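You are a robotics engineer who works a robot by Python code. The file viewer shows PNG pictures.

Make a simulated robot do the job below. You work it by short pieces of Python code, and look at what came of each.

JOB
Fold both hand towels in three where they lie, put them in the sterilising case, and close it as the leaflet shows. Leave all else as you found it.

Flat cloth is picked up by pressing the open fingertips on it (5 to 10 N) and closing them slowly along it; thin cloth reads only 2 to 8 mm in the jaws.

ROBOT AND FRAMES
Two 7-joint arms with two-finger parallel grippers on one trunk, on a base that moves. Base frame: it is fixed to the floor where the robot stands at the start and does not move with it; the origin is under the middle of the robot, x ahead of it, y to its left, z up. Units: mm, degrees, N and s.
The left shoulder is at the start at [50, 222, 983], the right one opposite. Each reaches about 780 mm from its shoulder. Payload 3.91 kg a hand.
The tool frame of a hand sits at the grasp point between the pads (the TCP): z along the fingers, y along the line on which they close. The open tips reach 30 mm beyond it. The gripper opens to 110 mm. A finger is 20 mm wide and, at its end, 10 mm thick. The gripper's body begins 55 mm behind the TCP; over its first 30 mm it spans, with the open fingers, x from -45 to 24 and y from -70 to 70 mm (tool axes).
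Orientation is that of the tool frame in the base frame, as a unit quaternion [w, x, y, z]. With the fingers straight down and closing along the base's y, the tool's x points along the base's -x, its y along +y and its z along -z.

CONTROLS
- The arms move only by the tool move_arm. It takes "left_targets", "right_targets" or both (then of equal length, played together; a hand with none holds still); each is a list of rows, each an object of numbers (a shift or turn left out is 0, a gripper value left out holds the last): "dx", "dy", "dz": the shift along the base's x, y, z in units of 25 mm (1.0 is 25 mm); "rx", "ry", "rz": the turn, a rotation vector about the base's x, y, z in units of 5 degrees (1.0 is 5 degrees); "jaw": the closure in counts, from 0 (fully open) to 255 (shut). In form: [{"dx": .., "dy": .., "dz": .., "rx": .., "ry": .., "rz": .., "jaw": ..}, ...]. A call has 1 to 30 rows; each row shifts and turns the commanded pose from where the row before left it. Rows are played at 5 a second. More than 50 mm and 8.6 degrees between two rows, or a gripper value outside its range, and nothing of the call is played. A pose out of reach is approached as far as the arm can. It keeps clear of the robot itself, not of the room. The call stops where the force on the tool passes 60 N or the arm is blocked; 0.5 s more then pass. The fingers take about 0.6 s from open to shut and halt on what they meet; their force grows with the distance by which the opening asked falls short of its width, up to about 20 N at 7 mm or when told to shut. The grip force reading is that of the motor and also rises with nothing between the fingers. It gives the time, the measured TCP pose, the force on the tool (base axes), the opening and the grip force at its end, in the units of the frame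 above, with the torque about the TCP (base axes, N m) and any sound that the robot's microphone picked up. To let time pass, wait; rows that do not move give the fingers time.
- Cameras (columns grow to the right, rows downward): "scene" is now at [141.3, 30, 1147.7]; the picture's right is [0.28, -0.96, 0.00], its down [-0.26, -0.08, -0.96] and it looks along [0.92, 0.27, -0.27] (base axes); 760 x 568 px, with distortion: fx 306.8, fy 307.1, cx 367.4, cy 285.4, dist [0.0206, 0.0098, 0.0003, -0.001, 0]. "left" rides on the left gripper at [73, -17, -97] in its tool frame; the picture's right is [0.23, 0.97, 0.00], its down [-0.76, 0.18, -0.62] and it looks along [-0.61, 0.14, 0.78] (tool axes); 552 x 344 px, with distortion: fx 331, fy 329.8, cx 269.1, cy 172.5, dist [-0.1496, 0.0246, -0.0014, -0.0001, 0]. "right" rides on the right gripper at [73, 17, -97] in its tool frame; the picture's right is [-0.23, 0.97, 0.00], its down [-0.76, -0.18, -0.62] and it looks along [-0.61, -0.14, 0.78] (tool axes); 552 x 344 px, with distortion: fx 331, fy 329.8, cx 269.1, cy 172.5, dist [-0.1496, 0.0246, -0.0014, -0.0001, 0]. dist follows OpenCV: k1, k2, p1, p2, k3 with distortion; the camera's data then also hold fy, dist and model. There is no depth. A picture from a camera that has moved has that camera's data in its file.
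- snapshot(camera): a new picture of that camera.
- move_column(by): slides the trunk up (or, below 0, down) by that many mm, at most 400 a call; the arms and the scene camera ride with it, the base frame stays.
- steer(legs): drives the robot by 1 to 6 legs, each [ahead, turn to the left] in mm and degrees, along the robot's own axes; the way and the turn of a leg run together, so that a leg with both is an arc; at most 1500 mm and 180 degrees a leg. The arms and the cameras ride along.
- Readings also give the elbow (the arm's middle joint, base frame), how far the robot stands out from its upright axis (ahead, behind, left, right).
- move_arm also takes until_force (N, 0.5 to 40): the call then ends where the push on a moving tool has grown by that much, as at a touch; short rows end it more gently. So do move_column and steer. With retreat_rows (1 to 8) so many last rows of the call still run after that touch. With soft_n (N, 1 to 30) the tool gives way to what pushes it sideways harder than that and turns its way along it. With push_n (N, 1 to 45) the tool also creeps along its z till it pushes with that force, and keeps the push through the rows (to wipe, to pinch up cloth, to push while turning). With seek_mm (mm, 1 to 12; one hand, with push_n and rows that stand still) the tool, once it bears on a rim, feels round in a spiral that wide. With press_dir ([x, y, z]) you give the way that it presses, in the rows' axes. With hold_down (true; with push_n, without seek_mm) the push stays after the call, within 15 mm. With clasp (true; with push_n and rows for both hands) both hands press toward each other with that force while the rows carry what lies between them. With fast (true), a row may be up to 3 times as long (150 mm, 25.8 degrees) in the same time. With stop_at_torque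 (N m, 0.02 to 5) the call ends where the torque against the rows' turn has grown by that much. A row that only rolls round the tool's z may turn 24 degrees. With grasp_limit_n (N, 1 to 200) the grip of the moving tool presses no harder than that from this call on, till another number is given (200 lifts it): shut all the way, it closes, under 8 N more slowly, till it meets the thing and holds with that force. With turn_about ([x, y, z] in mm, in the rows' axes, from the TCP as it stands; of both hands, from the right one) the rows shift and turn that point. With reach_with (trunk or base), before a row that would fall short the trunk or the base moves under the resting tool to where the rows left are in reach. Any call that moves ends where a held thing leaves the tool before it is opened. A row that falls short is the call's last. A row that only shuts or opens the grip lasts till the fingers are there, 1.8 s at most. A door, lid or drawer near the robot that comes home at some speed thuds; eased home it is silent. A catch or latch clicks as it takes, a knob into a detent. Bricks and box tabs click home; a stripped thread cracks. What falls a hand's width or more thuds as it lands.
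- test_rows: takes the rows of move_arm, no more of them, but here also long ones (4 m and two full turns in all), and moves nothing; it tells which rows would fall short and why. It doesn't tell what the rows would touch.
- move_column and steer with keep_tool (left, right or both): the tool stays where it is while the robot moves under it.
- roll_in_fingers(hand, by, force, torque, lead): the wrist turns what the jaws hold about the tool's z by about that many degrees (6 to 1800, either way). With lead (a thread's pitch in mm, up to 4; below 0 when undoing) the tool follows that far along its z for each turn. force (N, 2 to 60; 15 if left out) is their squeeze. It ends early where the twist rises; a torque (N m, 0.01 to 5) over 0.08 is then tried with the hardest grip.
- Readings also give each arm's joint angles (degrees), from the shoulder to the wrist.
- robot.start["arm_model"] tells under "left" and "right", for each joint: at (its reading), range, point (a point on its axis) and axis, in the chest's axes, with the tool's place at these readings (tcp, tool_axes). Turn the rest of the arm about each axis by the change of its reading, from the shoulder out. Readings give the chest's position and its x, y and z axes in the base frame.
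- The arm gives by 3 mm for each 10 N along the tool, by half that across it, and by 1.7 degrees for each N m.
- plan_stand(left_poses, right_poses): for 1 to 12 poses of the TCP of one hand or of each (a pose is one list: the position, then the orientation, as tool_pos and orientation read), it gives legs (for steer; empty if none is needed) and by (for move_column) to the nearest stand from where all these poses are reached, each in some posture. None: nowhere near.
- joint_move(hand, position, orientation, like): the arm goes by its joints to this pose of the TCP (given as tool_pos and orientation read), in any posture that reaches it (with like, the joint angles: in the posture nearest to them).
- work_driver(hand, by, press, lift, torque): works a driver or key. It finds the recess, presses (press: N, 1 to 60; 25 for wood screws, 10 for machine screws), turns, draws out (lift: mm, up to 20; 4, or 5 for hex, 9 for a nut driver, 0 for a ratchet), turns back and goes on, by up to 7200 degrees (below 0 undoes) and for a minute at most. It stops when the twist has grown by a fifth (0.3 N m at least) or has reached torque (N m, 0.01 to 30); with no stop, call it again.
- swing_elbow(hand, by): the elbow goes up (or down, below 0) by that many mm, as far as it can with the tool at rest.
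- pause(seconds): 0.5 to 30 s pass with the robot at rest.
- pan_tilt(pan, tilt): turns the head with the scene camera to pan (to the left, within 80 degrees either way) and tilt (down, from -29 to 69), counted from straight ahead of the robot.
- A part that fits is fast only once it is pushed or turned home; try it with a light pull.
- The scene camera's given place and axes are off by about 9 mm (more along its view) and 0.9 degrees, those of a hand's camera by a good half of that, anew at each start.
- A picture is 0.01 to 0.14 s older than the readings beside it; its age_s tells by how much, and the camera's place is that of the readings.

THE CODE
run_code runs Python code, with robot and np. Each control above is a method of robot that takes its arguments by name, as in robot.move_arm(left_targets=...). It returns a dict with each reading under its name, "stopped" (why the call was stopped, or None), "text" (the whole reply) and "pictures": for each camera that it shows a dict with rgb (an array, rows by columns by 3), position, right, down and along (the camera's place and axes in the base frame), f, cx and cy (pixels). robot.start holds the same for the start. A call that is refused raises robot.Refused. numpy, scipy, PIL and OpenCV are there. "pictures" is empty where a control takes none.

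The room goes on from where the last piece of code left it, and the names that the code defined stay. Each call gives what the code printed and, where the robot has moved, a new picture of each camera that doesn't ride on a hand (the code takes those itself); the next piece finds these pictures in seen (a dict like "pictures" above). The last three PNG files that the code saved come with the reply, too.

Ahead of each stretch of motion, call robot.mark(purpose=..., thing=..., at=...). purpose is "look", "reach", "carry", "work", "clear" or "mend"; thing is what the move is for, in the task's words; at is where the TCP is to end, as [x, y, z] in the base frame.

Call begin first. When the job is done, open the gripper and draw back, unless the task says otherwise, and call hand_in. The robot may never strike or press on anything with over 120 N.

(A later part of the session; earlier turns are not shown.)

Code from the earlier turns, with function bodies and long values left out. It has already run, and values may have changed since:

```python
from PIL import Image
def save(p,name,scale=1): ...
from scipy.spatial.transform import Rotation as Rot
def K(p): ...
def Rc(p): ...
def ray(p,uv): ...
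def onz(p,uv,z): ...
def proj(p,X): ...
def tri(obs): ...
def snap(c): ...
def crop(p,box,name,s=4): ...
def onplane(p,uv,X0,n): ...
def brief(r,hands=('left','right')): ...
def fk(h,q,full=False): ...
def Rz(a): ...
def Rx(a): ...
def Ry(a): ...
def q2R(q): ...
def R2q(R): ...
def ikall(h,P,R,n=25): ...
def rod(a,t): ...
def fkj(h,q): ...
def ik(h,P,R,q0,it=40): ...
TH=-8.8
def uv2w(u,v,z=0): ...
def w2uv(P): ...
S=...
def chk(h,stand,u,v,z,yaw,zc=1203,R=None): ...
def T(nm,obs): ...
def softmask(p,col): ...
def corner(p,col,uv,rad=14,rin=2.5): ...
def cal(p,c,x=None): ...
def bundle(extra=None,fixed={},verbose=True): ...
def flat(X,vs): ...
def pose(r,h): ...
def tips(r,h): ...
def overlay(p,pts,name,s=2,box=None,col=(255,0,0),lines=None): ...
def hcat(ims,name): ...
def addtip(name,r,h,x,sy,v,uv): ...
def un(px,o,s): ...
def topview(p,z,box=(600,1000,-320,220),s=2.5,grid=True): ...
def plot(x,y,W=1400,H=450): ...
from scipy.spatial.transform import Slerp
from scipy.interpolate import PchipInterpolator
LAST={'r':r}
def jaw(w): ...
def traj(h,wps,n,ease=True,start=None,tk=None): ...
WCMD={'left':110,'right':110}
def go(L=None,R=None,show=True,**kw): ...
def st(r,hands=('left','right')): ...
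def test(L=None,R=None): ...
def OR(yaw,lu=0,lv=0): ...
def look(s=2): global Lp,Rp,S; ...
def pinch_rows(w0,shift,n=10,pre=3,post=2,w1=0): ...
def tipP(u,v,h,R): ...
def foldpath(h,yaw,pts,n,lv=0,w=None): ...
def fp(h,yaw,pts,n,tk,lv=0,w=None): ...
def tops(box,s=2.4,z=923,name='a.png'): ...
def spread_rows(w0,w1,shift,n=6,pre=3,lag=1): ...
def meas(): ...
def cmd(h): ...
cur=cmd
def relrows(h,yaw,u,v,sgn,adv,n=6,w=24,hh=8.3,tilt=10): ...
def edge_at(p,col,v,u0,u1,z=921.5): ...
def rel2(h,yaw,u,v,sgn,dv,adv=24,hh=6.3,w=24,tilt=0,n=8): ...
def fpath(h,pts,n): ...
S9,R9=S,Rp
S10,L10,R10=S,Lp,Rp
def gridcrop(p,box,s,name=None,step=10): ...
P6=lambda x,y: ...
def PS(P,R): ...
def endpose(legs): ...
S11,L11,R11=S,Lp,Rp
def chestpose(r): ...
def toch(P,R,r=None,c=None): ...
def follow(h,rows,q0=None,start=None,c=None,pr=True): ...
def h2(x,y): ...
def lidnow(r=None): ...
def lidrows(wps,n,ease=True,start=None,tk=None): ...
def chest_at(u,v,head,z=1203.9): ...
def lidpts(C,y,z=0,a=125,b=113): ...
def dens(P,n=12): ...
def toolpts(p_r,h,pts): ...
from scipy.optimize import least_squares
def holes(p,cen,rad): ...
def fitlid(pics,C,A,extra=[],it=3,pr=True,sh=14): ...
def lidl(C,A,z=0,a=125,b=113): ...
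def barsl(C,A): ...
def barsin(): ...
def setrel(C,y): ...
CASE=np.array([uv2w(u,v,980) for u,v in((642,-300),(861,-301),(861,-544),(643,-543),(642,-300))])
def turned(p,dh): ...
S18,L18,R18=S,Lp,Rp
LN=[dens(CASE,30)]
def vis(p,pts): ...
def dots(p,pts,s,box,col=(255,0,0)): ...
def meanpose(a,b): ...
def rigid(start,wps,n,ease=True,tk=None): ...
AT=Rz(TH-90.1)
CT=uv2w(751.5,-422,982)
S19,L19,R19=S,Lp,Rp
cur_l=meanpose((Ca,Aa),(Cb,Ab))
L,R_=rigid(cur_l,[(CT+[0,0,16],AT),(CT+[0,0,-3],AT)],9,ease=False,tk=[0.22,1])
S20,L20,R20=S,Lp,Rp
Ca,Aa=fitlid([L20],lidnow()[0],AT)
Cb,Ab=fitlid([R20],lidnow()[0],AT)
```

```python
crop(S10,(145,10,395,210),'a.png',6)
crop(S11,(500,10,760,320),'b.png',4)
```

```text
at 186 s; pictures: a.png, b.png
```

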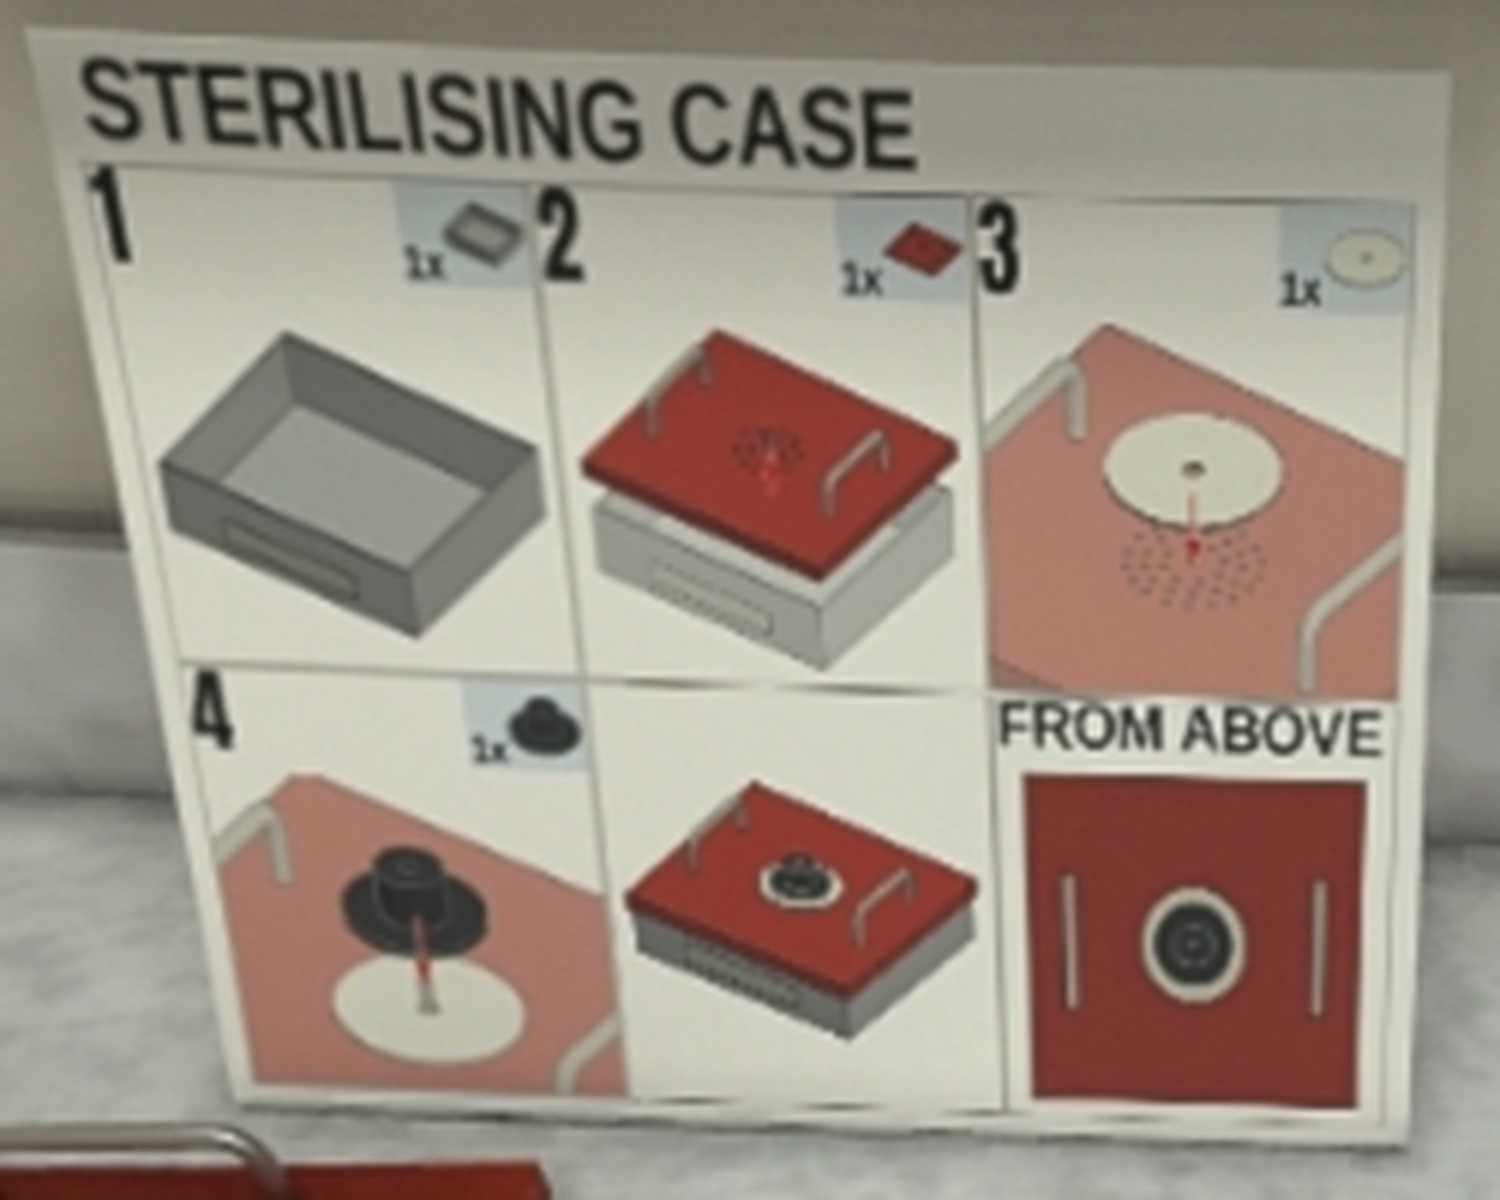

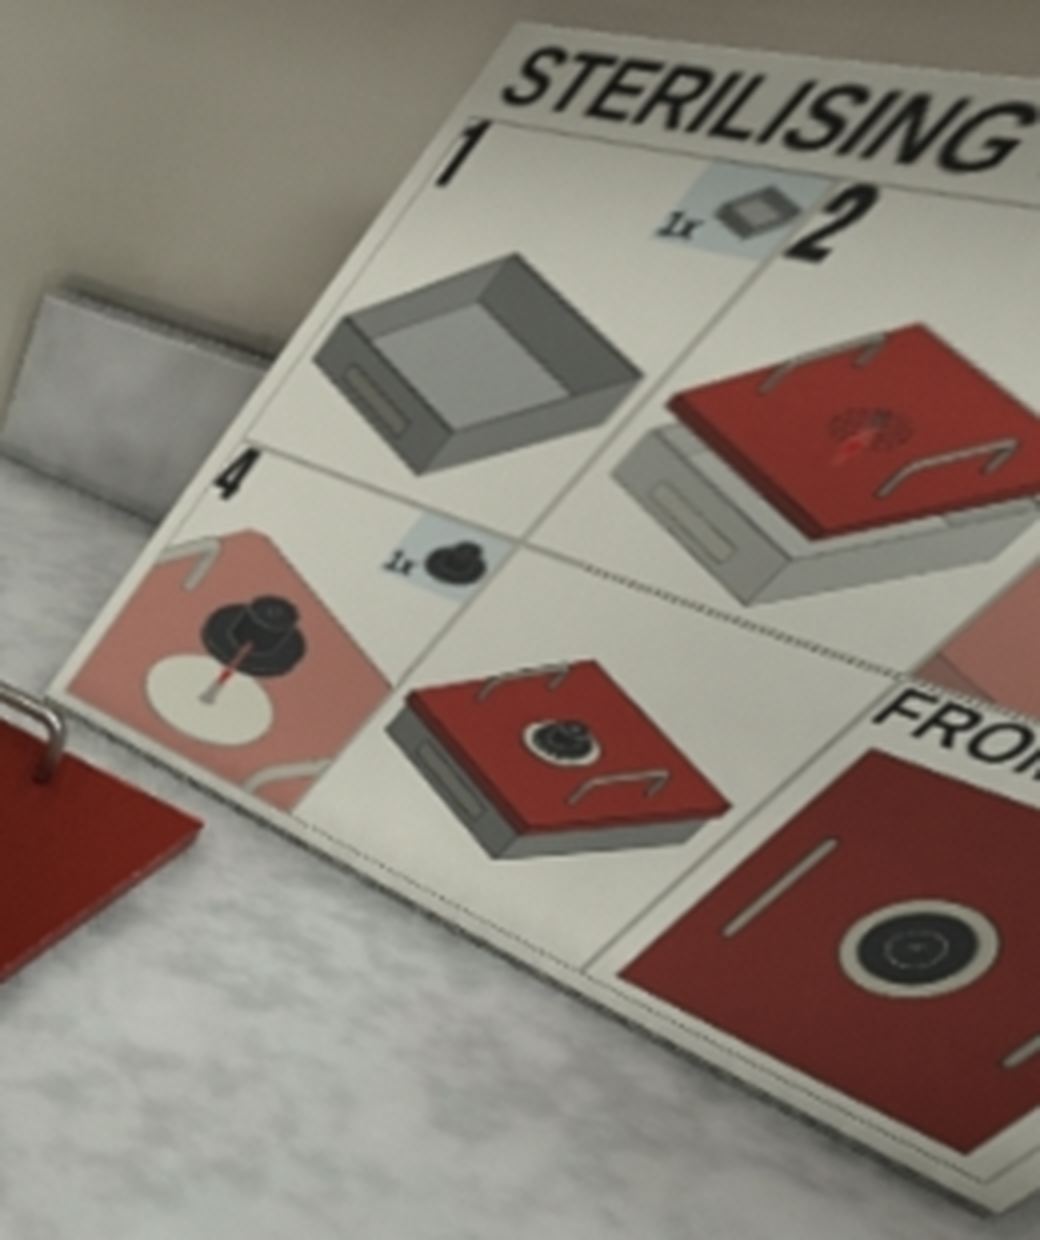

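```python
robot.mark(purpose='work',thing='lid of the sterilising case',at=[float(x) for x in uv2w(751,-324,1021)])
rows=[dict(dz=-1.5/25),dict(dz=-1.5/25),dict(dz=-1.3/25),dict(),dict()]
go(rows,[dict(x) for x in rows])
look();S21,L21,R21=S,Lp,Rp
Ca,Aa=fitlid([L21],CT,AT);Cb,Ab=fitlid([R21],CT,AT);barsin()
crop(S21,(380,150,680,380),'a.png',4)
```

```text
t 186.8 stopped: None chest [315.9, -88.5, 1204.5]
  left uv [ 750.6 -323.8 1022.6] zax [0.082, -0.199, -0.977] yaw_y -89.7 Fuv [ 2.5 -0.9  7.3] T [0.03, 0.05, -0.01] w 8.1 g 19.3 q [88, -10, -86, 58, 82, -81, -93]
  right uv [ 747.8 -512.6 1030.4] zax [0.243, -0.209, -0.947] yaw_y 90.2 Fuv [ 3.4 -1.1  5.3] T [-0.02, 0.14, -0.04] w 7.9 g 19.0 q [88, 53, -86, 89, 73, -82, 17]
  > left_mean force: [2.74, -1.24, 7.92]
  > right_mean force: [1.9, -1.84, 4.93]
  > left joints allow a turn about the tool's z of: [80.0, -270.0]
  > right joints allow a turn about the tool's z of: [160.0, -190.0]
  > stops so far: 1
n 37 rms 0.14 C [ 751.5 -421.   982.7] yaw -90.01 pitch -0.13 roll -0.17 extra []
n 35 rms 0.17 C [ 751.2 -421.7  981.4] yaw -90.04 pitch 0.22 roll 0.07 extra []
near bar in left tool [0.3 1.5 9.2]
far bar in right tool [ 1.2  1.  18.1]
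at 187 s; pictures: scene, left.png, right.png, a.png
```

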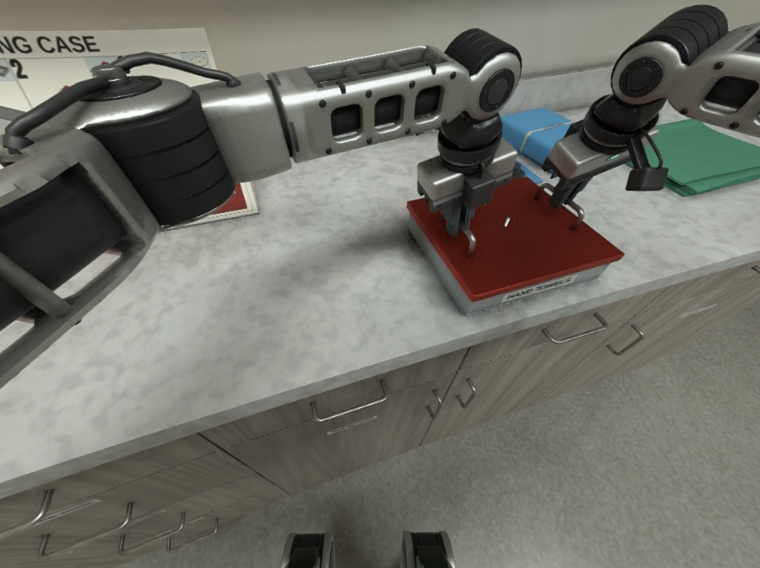

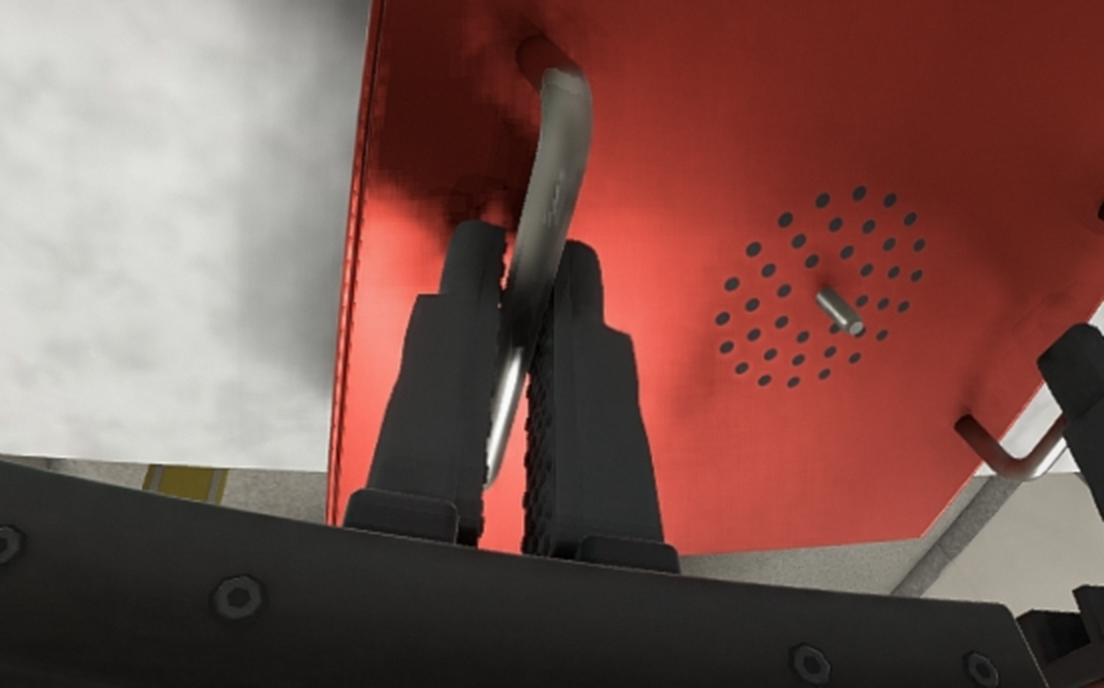

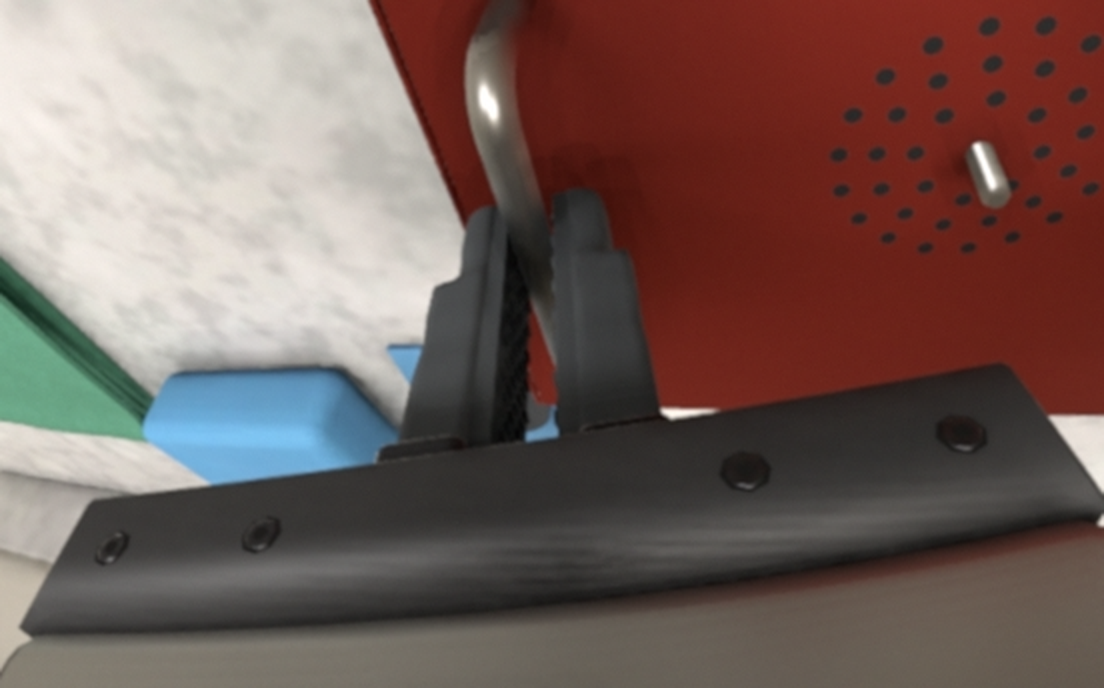

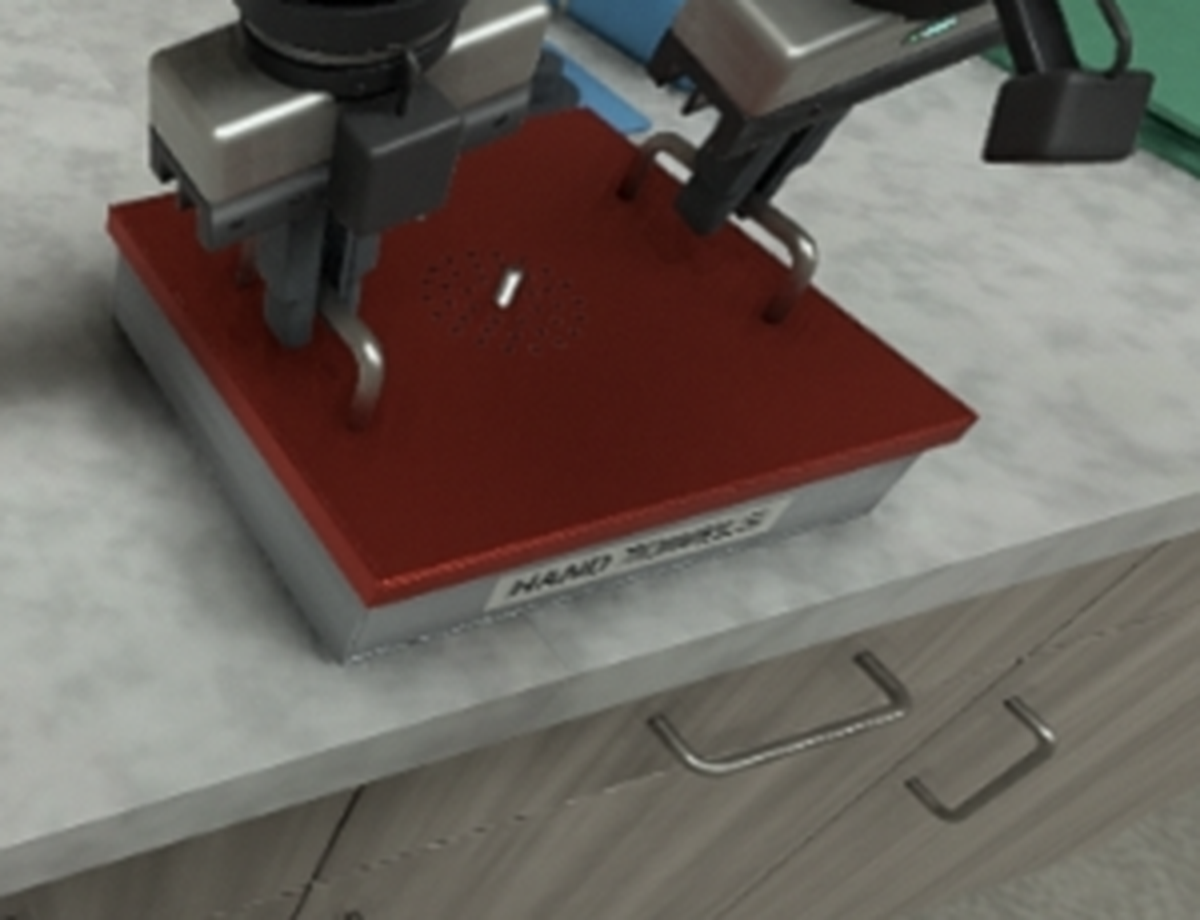

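```python
robot.mark(purpose='work',thing='lid of the sterilising case',at=[float(x) for x in uv2w(751,-324,1021)])
def dxyz(u,v,z): return dict(zip(('dx','dy','dz'),map(float,uv2w(u,v,z)/25)))
go([dxyz(0.3,0,-2.0),dxyz(0.2,0,-1.8),dict(),dict()],[dxyz(0.3,0,-2.5),dxyz(0.2,0,-2.3),dict(),dict()])
```

```text
t 187.7 stopped: None chest [314.2, -88.6, 1204.7]
  left uv [ 750.5 -323.7 1022.5] zax [0.089, -0.204, -0.975] yaw_y -89.8 Fuv [ 4.6 -2.2 14.4] T [-0.03, -0.01, 0.0] w 8.1 g 19.8 q [88, -10, -86, 58, 82, -81, -93]
  right uv [ 747.7 -512.5 1030.2] zax [0.248, -0.213, -0.945] yaw_y 90.2 Fuv [-0.3 -2.7 12.9] T [-0.06, 0.07, 0.0] w 7.9 g 20.3 q [88, 53, -86, 89, 72, -82, 17]
  > left_mean force: [3.99, -2.03, 14.2]
  > right_mean force: [-1.17, -1.82, 12.57]
  > left joints allow a turn about the tool's z of: [80.0, -270.0]
  > right joints allow a turn about the tool's z of: [160.0, -190.0]
  > stops so far: 1
at 188 s; pictures: scene
```

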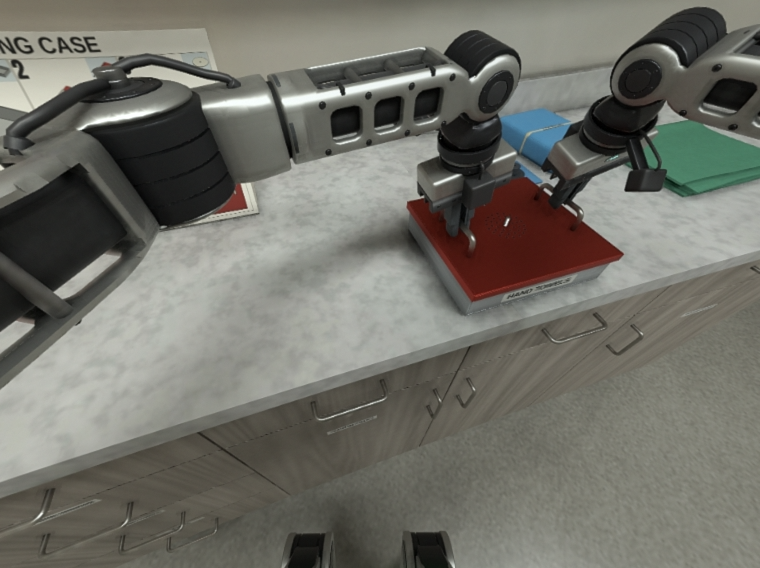

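```python
Fg=uv2w(965,-497,937);Rg=uv2w(966,-608,935)
ims=[];BOX={}
for nm in('S10','S5c','R8','R9','R10','R18'):
    p=globals()[nm];c=proj(p,[(Fg+Rg)/2])[0];w=75 if nm[0]=='S' else 95
    b=(int(c[0]-w),int(c[1]-w*0.55),int(c[0]+w),int(c[1]+w*0.55));BOX[nm]=b;print(nm,b,w2uv(p['position']))
    ims.append(Image.fromarray(p['rgb']).crop(b).resize((750,412),Image.BICUBIC))
im=Image.new('RGB',(1500,412*3))
for k,i in enumerate(ims): im.paste(i,(750*(k%2),412*(k//2)))
im.save('a.png')
```

```text
S10 (576, 170, 726, 253) [ 444.3  -33.  1306.9]
S5c (511, 149, 661, 232) [ 444.2  -49.4 1305.3]
R8 (60, 120, 250, 225) [ 718.2 -324.8 1288.4]
R9 (91, 167, 281, 271) [ 626.2 -335.6 1279.6]
R10 (125, 187, 315, 291) [ 607.6 -391.3 1253.6]
R18 (68, 104, 258, 209) [ 647.5 -399.2 1154.6]
at 188 s; pictures: a.png
```

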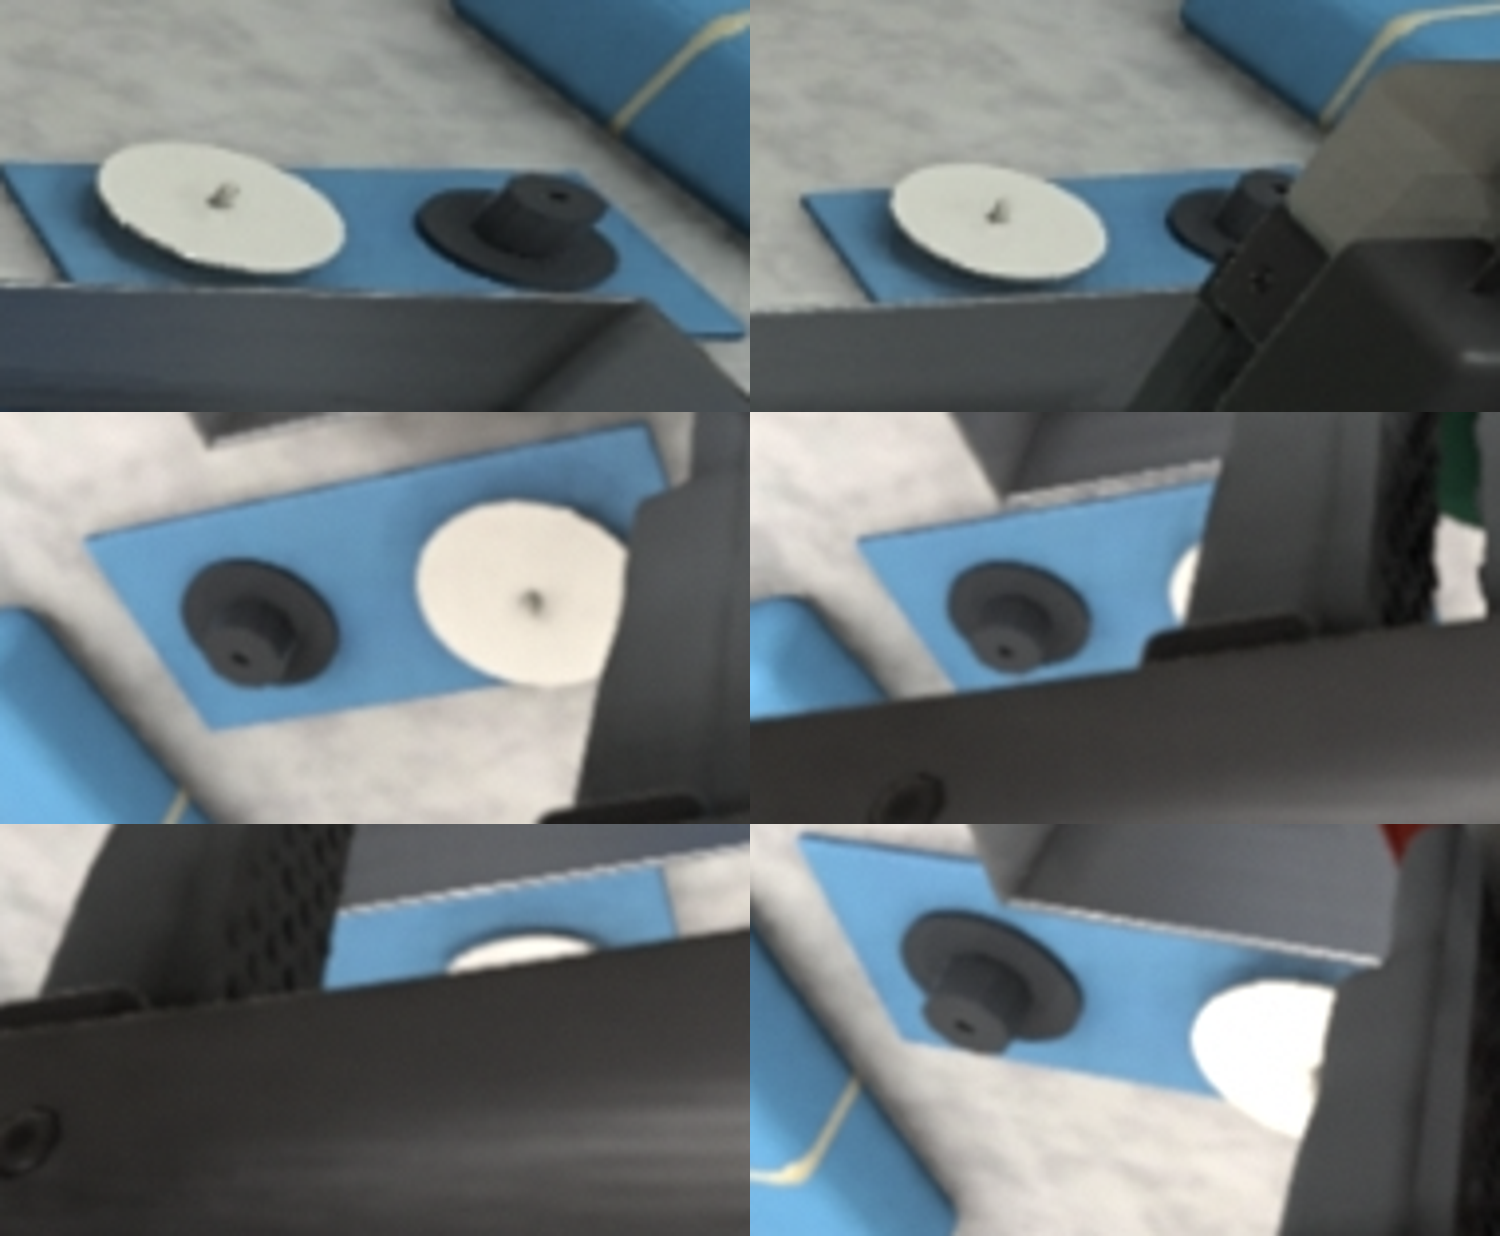

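```python
def cp(nm,k,x,y):
    b=BOX[nm];sx=750/(b[2]-b[0]);sy=412/(b[3]-b[1])
    return (globals()[nm],(b[0]+(x-750*(k%2)+.5)/sx-.5,b[1]+(y-412*(k//2)+.5)/sy-.5))
RT=T('retainer hole',[cp('S10',0,557,196),cp('R8',2,239,659),cp('R9',3,1004,652),cp('R18',5,963,1026)])
FH=T('filter hole',[cp('S10',0,218,203),cp('S5c',1,996,218),cp('R8',2,533,600)])
def circfit(obs,x0,fix={}):
    """obs: (pic,pixel) on a level circle; x=(X,Y,Z,r)"""
    def f(x):
        x=x.copy()
        for k,v in fix.items(): x[k]=v
        out=[]
        for p,px in obs:
            X=onz(p,[px],x[2])[0];d=X[:2]-x[:2];n=np.linalg.norm(d);Y=np.r_[x[:2]+d/n*x[3],x[2]]
            tg=np.r_[-d[1],d[0],0]/n;a,b=proj(p,[Y,Y+tg]);t=(b-a)/np.linalg.norm(b-a);e=np.array(px)-a
            out.append(e[0]*t[1]-e[1]*t[0])
        return np.array(out)
    s=least_squares(f,np.array(x0,float),loss='soft_l1');x=s.x
    for k,v in fix.items(): x[k]=v
    print('circle',w2uv(x[:3]),'D',round(2*x[3],1),'rms',np.sqrt(np.mean(s.fun**2)).round(2));return x
ob=[cp('S10',0,*q) for q in[(97,183),(120,149),(170,141),(240,151),(310,185),(346,230),(330,260),(280,272),(200,260),(130,226)]]
ob+=[cp('S5c',1,*q) for q in[(890,200),(910,172),(960,163),(1030,172),(1085,202),(1107,238),(1085,269),(1030,280),(960,268),(908,238)]]
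ob+=[cp('R8',2,*q) for q in[(416,580),(435,530),(480,505),(520,500),(580,513),(622,546),(432,630),(480,670),(545,687),(590,681)]]
ob+=[cp('R18',5,*q) for q in[(1191,1040),(1215,1000),(1270,980),(1325,984),(1210,1088),(1250,1118),(1293,1136)]]
FC=circfit(ob,np.r_[FH,39])
ob=[cp('S10',0,*q) for q in[(416,215),(435,191),(480,186),(618,255),(600,280),(545,285),(480,268),(435,242)]]
ob+=[cp('R8',2,*q) for q in[(183,605),(200,574),(245,562),(295,578),(335,620),(330,668),(300,683),(195,642)]]
ob+=[cp('R18',5,*q) for q in[(903,950),(920,920),(960,914),(1030,935),(1078,988),(1070,1032),(1035,1042),(915,982)]]
RF=circfit(ob,np.r_[RT[:2],927,30])
for nm,k,q in(('R8',2,(88,540)),('R8',2,(212,731)),('R8',2,(645,424)),('S10',0,(2,165))): print('mat',w2uv(onz(cp(nm,k,*q)[0],[cp(nm,k,*q)[1]],923)[0]))
for nm,k,q in(('R8',2,(25,608)),('R8',2,(185,795)),('S10',0,(615,130)),('S10',0,(455,15))): print('pack',w2uv(onz(cp(nm,k,*q)[0],[cp(nm,k,*q)[1]],925)[0]))
```

```text
retainer hole [ 859.2 -745.   945.6] uv [ 963.1 -604.8  945.6] [array([-0.2, -0.4]), array([ 0.6, -0.6]), array([-0.3,  0.3]), array([-0.6, -0.3])]
filter hole [ 878.4 -635.   938.1] uv [ 965.2 -493.1  938.1] [array([0., 0.]), array([-0.6, -0.3]), array([-0.8, -0.5])]
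circle [ 964.8 -492.2  938.6] D 82.4 rms 0.66
circle [ 963.6 -603.7  926.9] D 60.7 rms 0.66
mat [ 914.9 -654.   923. ]
mat [1013.8 -657.1  923. ]
mat [ 915.2 -437.   923. ]
mat [1010.4 -438.2  923. ]
pack [ 936.8 -698.   925. ]
pack [1045.  -688.8  925. ]
pack [1037.5 -684.7  925. ]
pack [1128.  -673.3  925. ]
at 188 s; pictures: none, as the robot has not moved
```

```python
print('skirting',[w2uv(onz(L19,[h2(*q)],0)[0]) for q in((890,592),(990,485))],[w2uv(onz(L18,[h2(*q)],0)[0]) for q in((822,588),(870,545))])
ims=[topview(p,0,(-900,900,-1500,500),0.3,grid=False) for p in (L18,L19,S18,S11)]
hcat(ims[:2],'a.png');hcat(ims[2:],'b.png')
poses=[PS(uv2w(965,-492,962),OR(-90)),PS(uv2w(963,-604,962),OR(-90)),PS(uv2w(751.5,-421.5,1020),OR(-90)),PS(uv2w(963,-604,1060),OR(-90))]
r=robot.plan_stand(left_poses=poses);print(r['text'])
try: print(endpose(r['legs']))
except Exception as e: print(e)
```

```text
skirting [array([-1117.3, -2539. ,     0. ]), array([ -460.9, -2584.8,     0. ])] [array([ -609.1, -2563.8,     0. ]), array([ -323.3, -2555.3,     0. ])]
legs: [[0.0, -74.1], [546.0, 0.0], [0.0, 44.1]]
by: 0.0
(array([ 305.9, -588.1]), -47.999999999999986)
at 188 s; pictures: scene, a.png, b.png
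```

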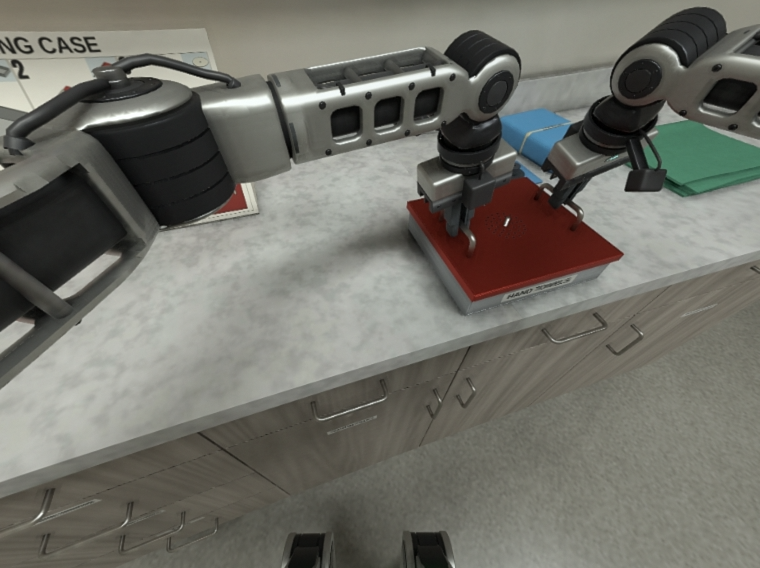

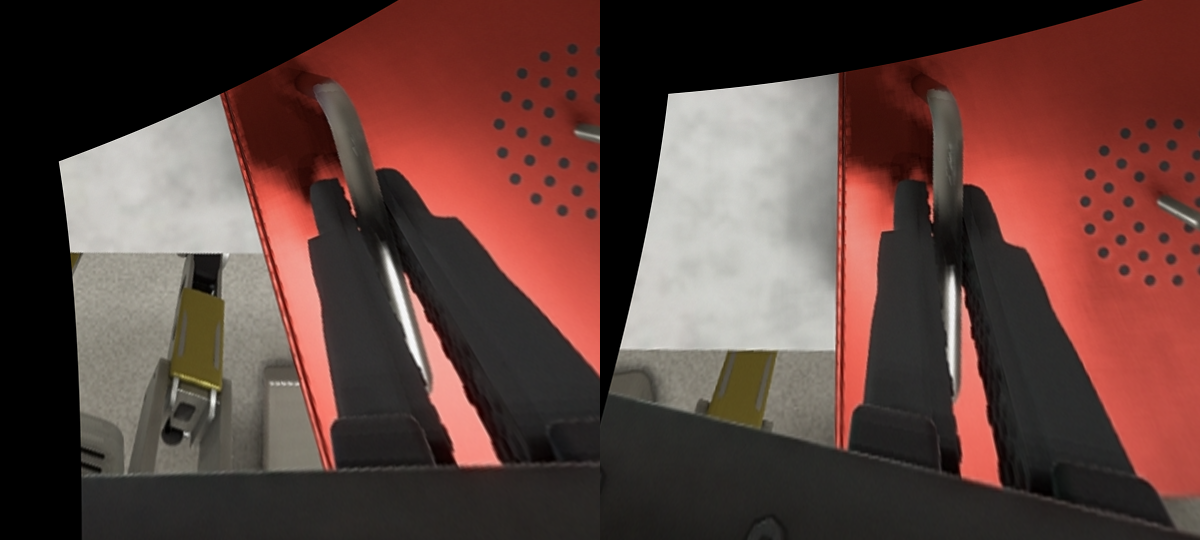

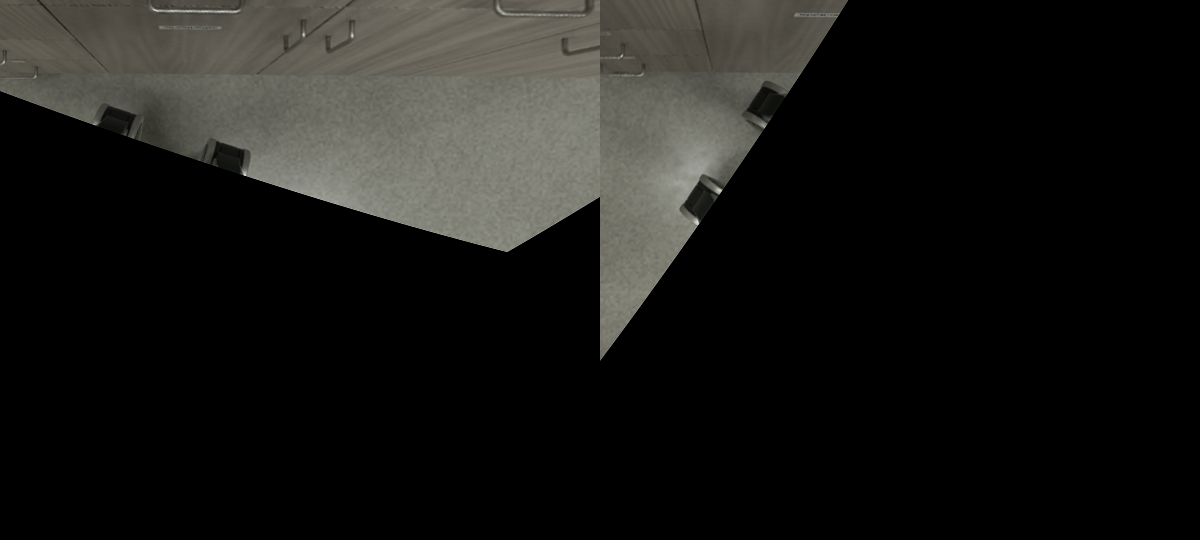

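```python
RLr=OR(-110,-4,8);PLr=uv2w(790,-295,1105)
pl,Rl=cur('left');pr,Rr=cur('right')
print(w2uv(pl),w2uv(pr))
plm,_=pose(LAST['r'],'left');prm,_=pose(LAST['r'],'right')
L=traj('left',[(plm-60*Rl[:,2],Rl),(PLr,RLr)],12,start=(plm,Rl))
ql,el=follow('left',L,start=(plm,Rl))
base=np.array([325.9,-42.4])
q=ql
for head in(-35,-55,-75,-91):
    q,e,ea,ps=ik('left',*toch(PLr,RLr,c=chest_at(*base,head)),q);print(head,np.round(q).astype(int),round(e,1))
for dist in(190,230):
    b2=base+dist*np.array([np.cos(np.radians(-91)),np.sin(np.radians(-91))]);c=chest_at(*b2,-91)
    for yw in(-90,-45,-135):
        print('dist',dist,'yaw',yw)
        qq=q
        for nm,P in(('filter',(965,-492,962)),('over pin',(751.5,-421.5,1060)),('pin',(751.5,-421.5,1012)),('ret',(963,-604,960))):
            qq,e,ea,ps=ik('left',*toch(uv2w(*P),OR(yw),c=c),qq,80);print('  ',nm,np.round(qq).astype(int),round(e,1),round(ea,1),'elbow',w2uv(c[0]+c[1]@ps[3]))
```

```text
[ 749.9 -323.8 1018.4] [ 748.2 -512.5 1026.6]
left q end [96, -9, -80, 49, 87, -92, -34] max err 0.0 0.0
-35 [ 94  20 -79  78  87 -95 -17] 0.0
-55 [ 92  51 -76 101  89 -98  -6] 0.1
-75 [  91   85  -73  118   93 -100   -2] 0.1
-91 [  93  114  -72  127   96 -100   -7] 0.0
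dist 190 yaw -90
   filter [ 88 105 -99  81  92 -80 -23] 0.0 0.0 elbow [ 837.8 -237.9 1202.6]
   over pin [ 92 124 -80 137  98 -99  14] 0.0 0.0 elbow [ 803.3 -141.6 1202.1]
   pin [ 90 125 -90 138  90 -90  14] 0.0 0.0 elbow [ 800.7 -137.  1203.8]
   ret [  88   83 -100   60   96  -80  -23] 0.1 0.0 elbow [ 835.9 -349.3 1198.7]
dist 190 yaw -45
   filter [ 88 105 -98  81  92 -80  22] 0.0 0.0 elbow [ 837.8 -238.  1203.4]
   over pin [ 91 124 -79 137  98 -99  59] 0.0 0.0 elbow [ 803.1 -141.3 1203.8]
   pin [ 89 125 -90 138  90 -89  59] 0.0 0.0 elbow [ 800.7 -137.  1205.6]
   ret [ 88  83 -99  60  96 -80  22] 0.1 0.0 elbow [ 835.9 -349.3 1198.4]
dist 190 yaw -135
   filter [ 87 105 -98  81  92 -80 -68] 0.0 0.0 elbow [ 837.8 -238.  1203.7]
   over pin [ 91 124 -79 137  98 -99 -31] 0.0 0.0 elbow [ 803.1 -141.1 1204.6]
   pin [ 89 125 -90 138  90 -89 -31] 0.0 0.0 elbow [ 800.7 -137.  1206.4]
   ret [ 87  83 -99  60  95 -80 -67] 0.1 0.0 elbow [ 835.9 -349.2 1198.2]
dist 230 yaw -90
   filter [ 89 112 -99  86  91 -80 -25] 0.0 0.0 elbow [ 828.7 -242.4 1201.4]
   over pin [ 91 135 -78 141  99 -98   8] 0.0 0.0 elbow [ 771.6 -137.  1205.6]
   pin [ 90 136 -91 142  90 -90   7] 0.7 0.1 elbow [ 768.5 -133.3 1203.7]
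   ret [  90   91 -101   69   94  -80  -21] 0.0 0.0 elbow [ 840.8 -347.3 1200. ]
dist 230 yaw -45
   filter [ 89 112 -99  86  91 -80  20] 0.0 0.0 elbow [ 828.7 -242.5 1202.2]
   over pin [ 90 135 -78 141 100 -98  53] 0.0 0.0 elbow [ 771.4 -136.7 1207. ]
   pin [ 90 136 -90 142  90 -89  52] 0.7 0.1 elbow [ 768.6 -133.4 1205.1]
   ret [  90   91 -101   69   94  -80   24] 0.0 0.0 elbow [ 840.8 -347.3 1200.1]
dist 230 yaw -135
   filter [ 89 112 -99  86  91 -80 -70] 0.0 0.0 elbow [ 828.7 -242.6 1202.7]
   over pin [ 90 135 -78 141 100 -98 -37] 0.0 0.0 elbow [ 771.3 -136.6 1208. ]
   pin [ 89 136 -90 142  90 -89 -38] 0.7 0.1 elbow [ 768.5 -133.4 1206.1]
   ret [  90   91 -101   69   94  -80  -66] 0.0 0.0 elbow [ 840.8 -347.3 1200.1]
at 188 s; pictures: none, as the robot has not moved
```

```python
RL0=OR(-179.6,-4.6,11.1);RR0=OR(0.3,-14,12)
print(np.round((Rz(-TH)@RL0)[:,2],3),np.round((Rz(-TH)@RR0)[:,2],3))
pl0=uv2w(750.6,-324,1022.5);pr0=uv2w(748,-512.8,1030)
RRr=OR(-10,-4,4);PRr=uv2w(650,-490,1110)
WCMD['left']=WCMD['right']=30
L=[dxyz(-0.3,0,4),dxyz(-0.2,0,3.7),dict(jaw=jaw(30))]+traj('left',[(pl0-45*RL0[:,2],RL0,36),(PLr,RLr,100)],12,start=(pl0,RL0),tk=[0.27,1])
R_=[dxyz(-0.3,0,4.5),dxyz(-0.2,0,4.1),dict(jaw=jaw(30))]+traj('right',[(pr0-45*RR0[:,2],RR0,36),(PRr,RRr,40)],12,start=(pr0,RR0),tk=[0.27,1])
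test(L,R_)
robot.mark(purpose='clear',thing='lid of the sterilising case',at=[float(x) for x in PLr])
go(L,R_)
look();S22,L22,R22=S,Lp,Rp
crop(L18,(90,150,200,270),'a.png',6)
```

```text
[ 0.1 -0.2 -1. ] [ 0.2 -0.2 -0.9]
every row is in reach
Traceback (most recent call last):
  File "code104", line 11, in <module>
    go(L,R_)
    ~~^^^^^^
  File "code20", line 36, in go
    r=robot.move_arm(**a,**kw);LAST['r']=r
Refused: row 8 steps farther than a row can; nothing moved
at 188 s; pictures: scene
```

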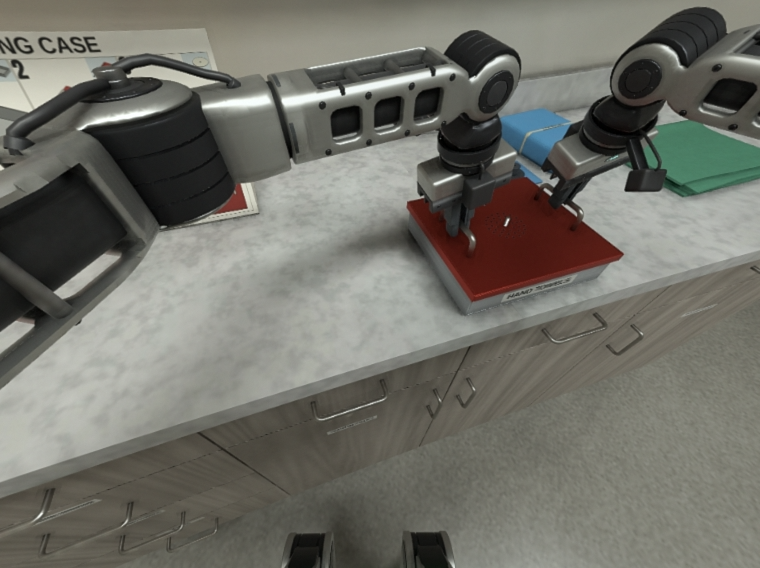

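```python
WCMD['left']=WCMD['right']=30
L=[dxyz(-0.3,0,4),dxyz(-0.2,0,3.7),dict(jaw=jaw(30))]+traj('left',[(pl0-45*RL0[:,2],RL0,36),(PLr,RLr,100)],16,start=(pl0,RL0),tk=[0.2,1])
R_=[dxyz(-0.3,0,4.5),dxyz(-0.2,0,4.1),dict(jaw=jaw(30))]+traj('right',[(pr0-45*RR0[:,2],RR0,36),(PRr,RRr,40)],16,start=(pr0,RR0),tk=[0.2,1])
print(max(5*np.linalg.norm([x.get(k,0) for k in('rx','ry','rz')]) for x in L))
robot.mark(purpose='clear',thing='lid of the sterilising case',at=[float(x) for x in PLr])
go(L,R_)
look();S22,L22,R22=S,Lp,Rp
crop(L18,(90,150,200,270),'a.png',6)
```

```text
7.193764797030829
t 192.4 stopped: None chest [315.5, -90.1, 1203.2]
  left uv [ 788.9 -295.5 1104.9] zax [0.07, -0.134, -0.989] yaw_y -18.9 Fuv [ 0.5 -1.   0.1] T [0.04, 0.01, 0.01] w 102.5 g 0.0 q [95, -10, -78, 50, 85, -93, -32]
  right uv [ 648.4 -489.  1110. ] zax [0.073, -0.069, -0.995] yaw_y 82.5 Fuv [1.3 0.  0.6] T [-0.01, 0.0, 0.01] w 39.9 g 0.1 q [97, 63, -80, 102, 91, -102, 27]
  > left joints allow a turn about the tool's z of: [140.0, -200.0]
  > right joints allow a turn about the tool's z of: [140.0, -200.0]
  > stops so far: 1
at 192 s; pictures: scene, left.png, right.png, a.png
```

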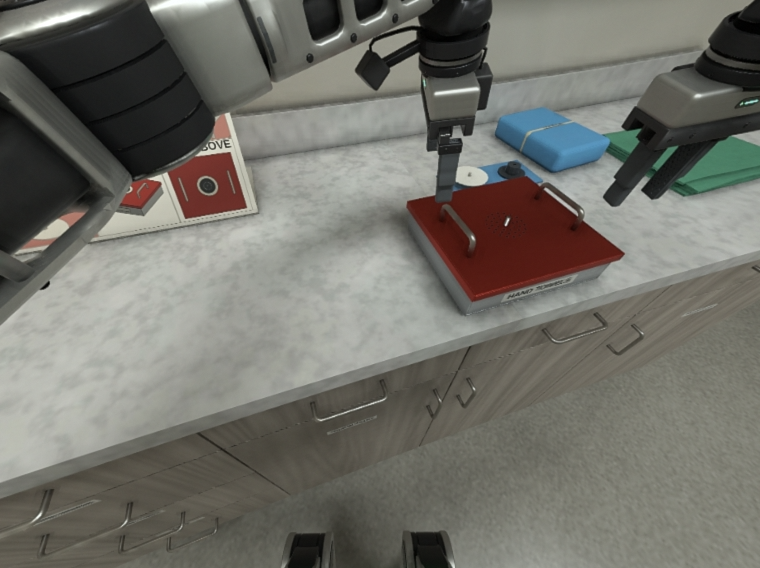

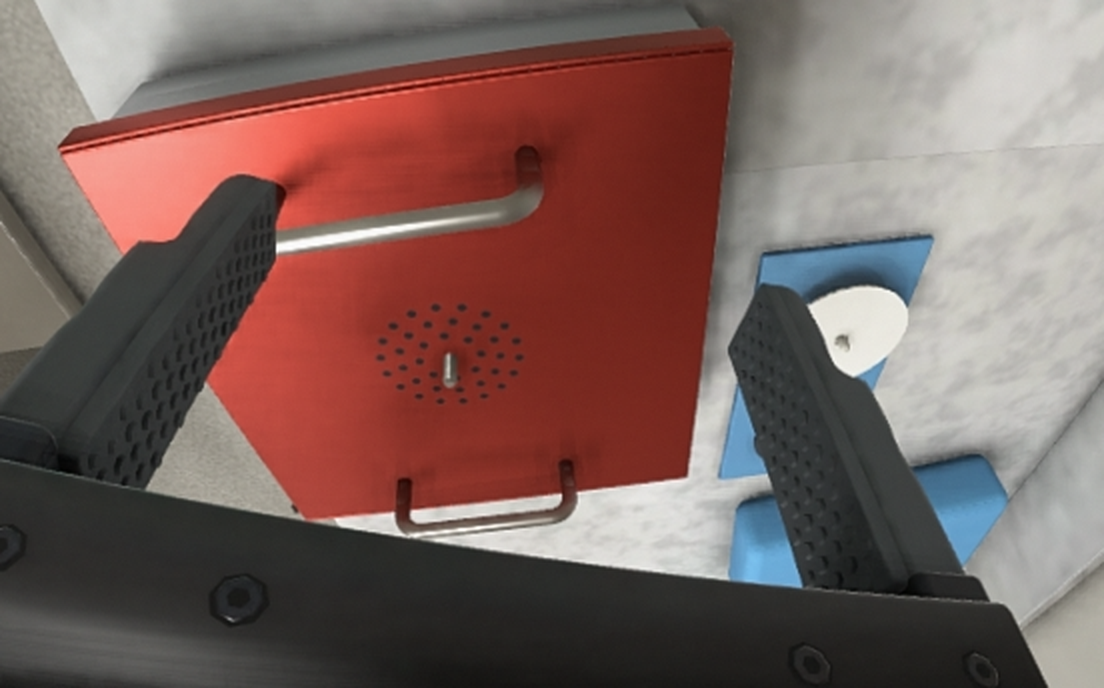

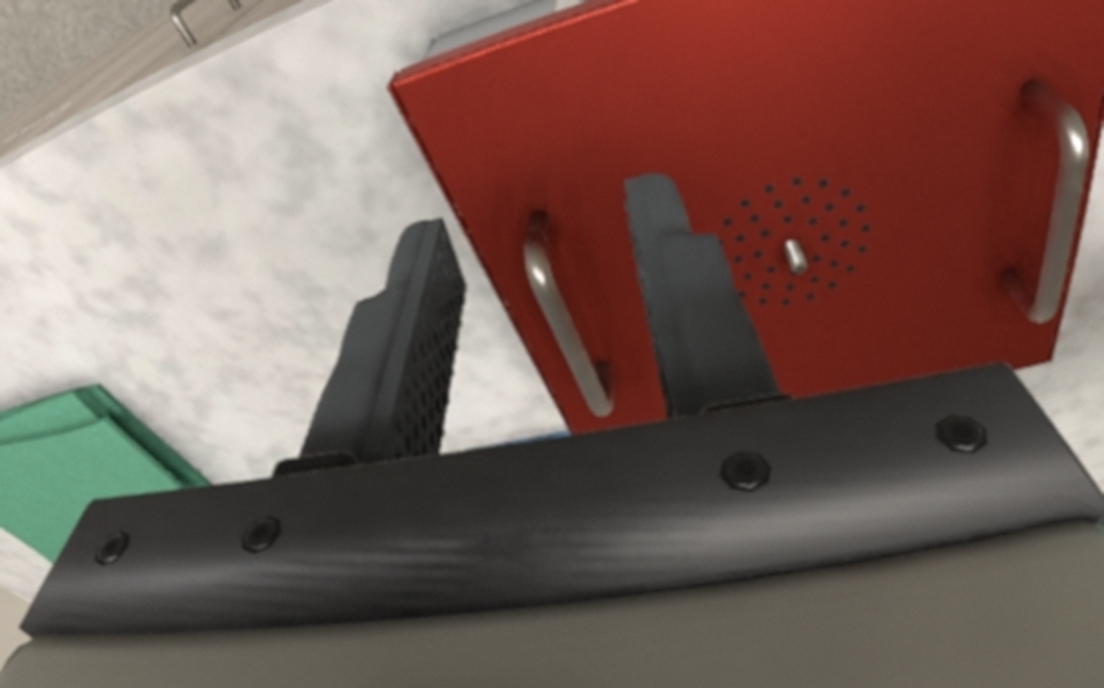

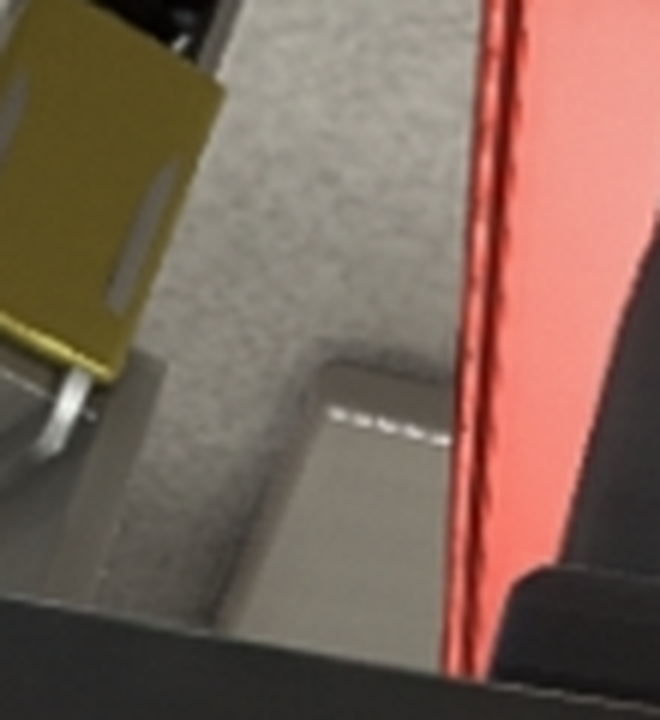

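```python
Ca,Aa=fitlid([L22],CT,AT,sh=6);Cb,Ab=fitlid([R22],CT,AT,sh=6)
robot.mark(purpose='look',thing='way along the counter',at=[float(x) for x in PLr])
r=robot.pan_tilt(pan=-80,tilt=32);LAST['r']=r
S23=cal(snap('scene'),'scene');print(w2uv(S23['position']),w2uv(S23['along']*100))
save(S23,'a.png',2)
```

```text
n 30 rms 0.1 C [ 753.2 -419.8  982.5] yaw -90.1 pitch 0.19 roll -0.11 extra []
n 24 rms 0.79 C [ 750.  -421.8  983.9] yaw -90.02 pitch 0.86 roll 0.51 extra []
[ 351.9 -146.6 1334.9] [-12.2 -83.9 -53.1]
at 194 s; pictures: scene, a.png
```

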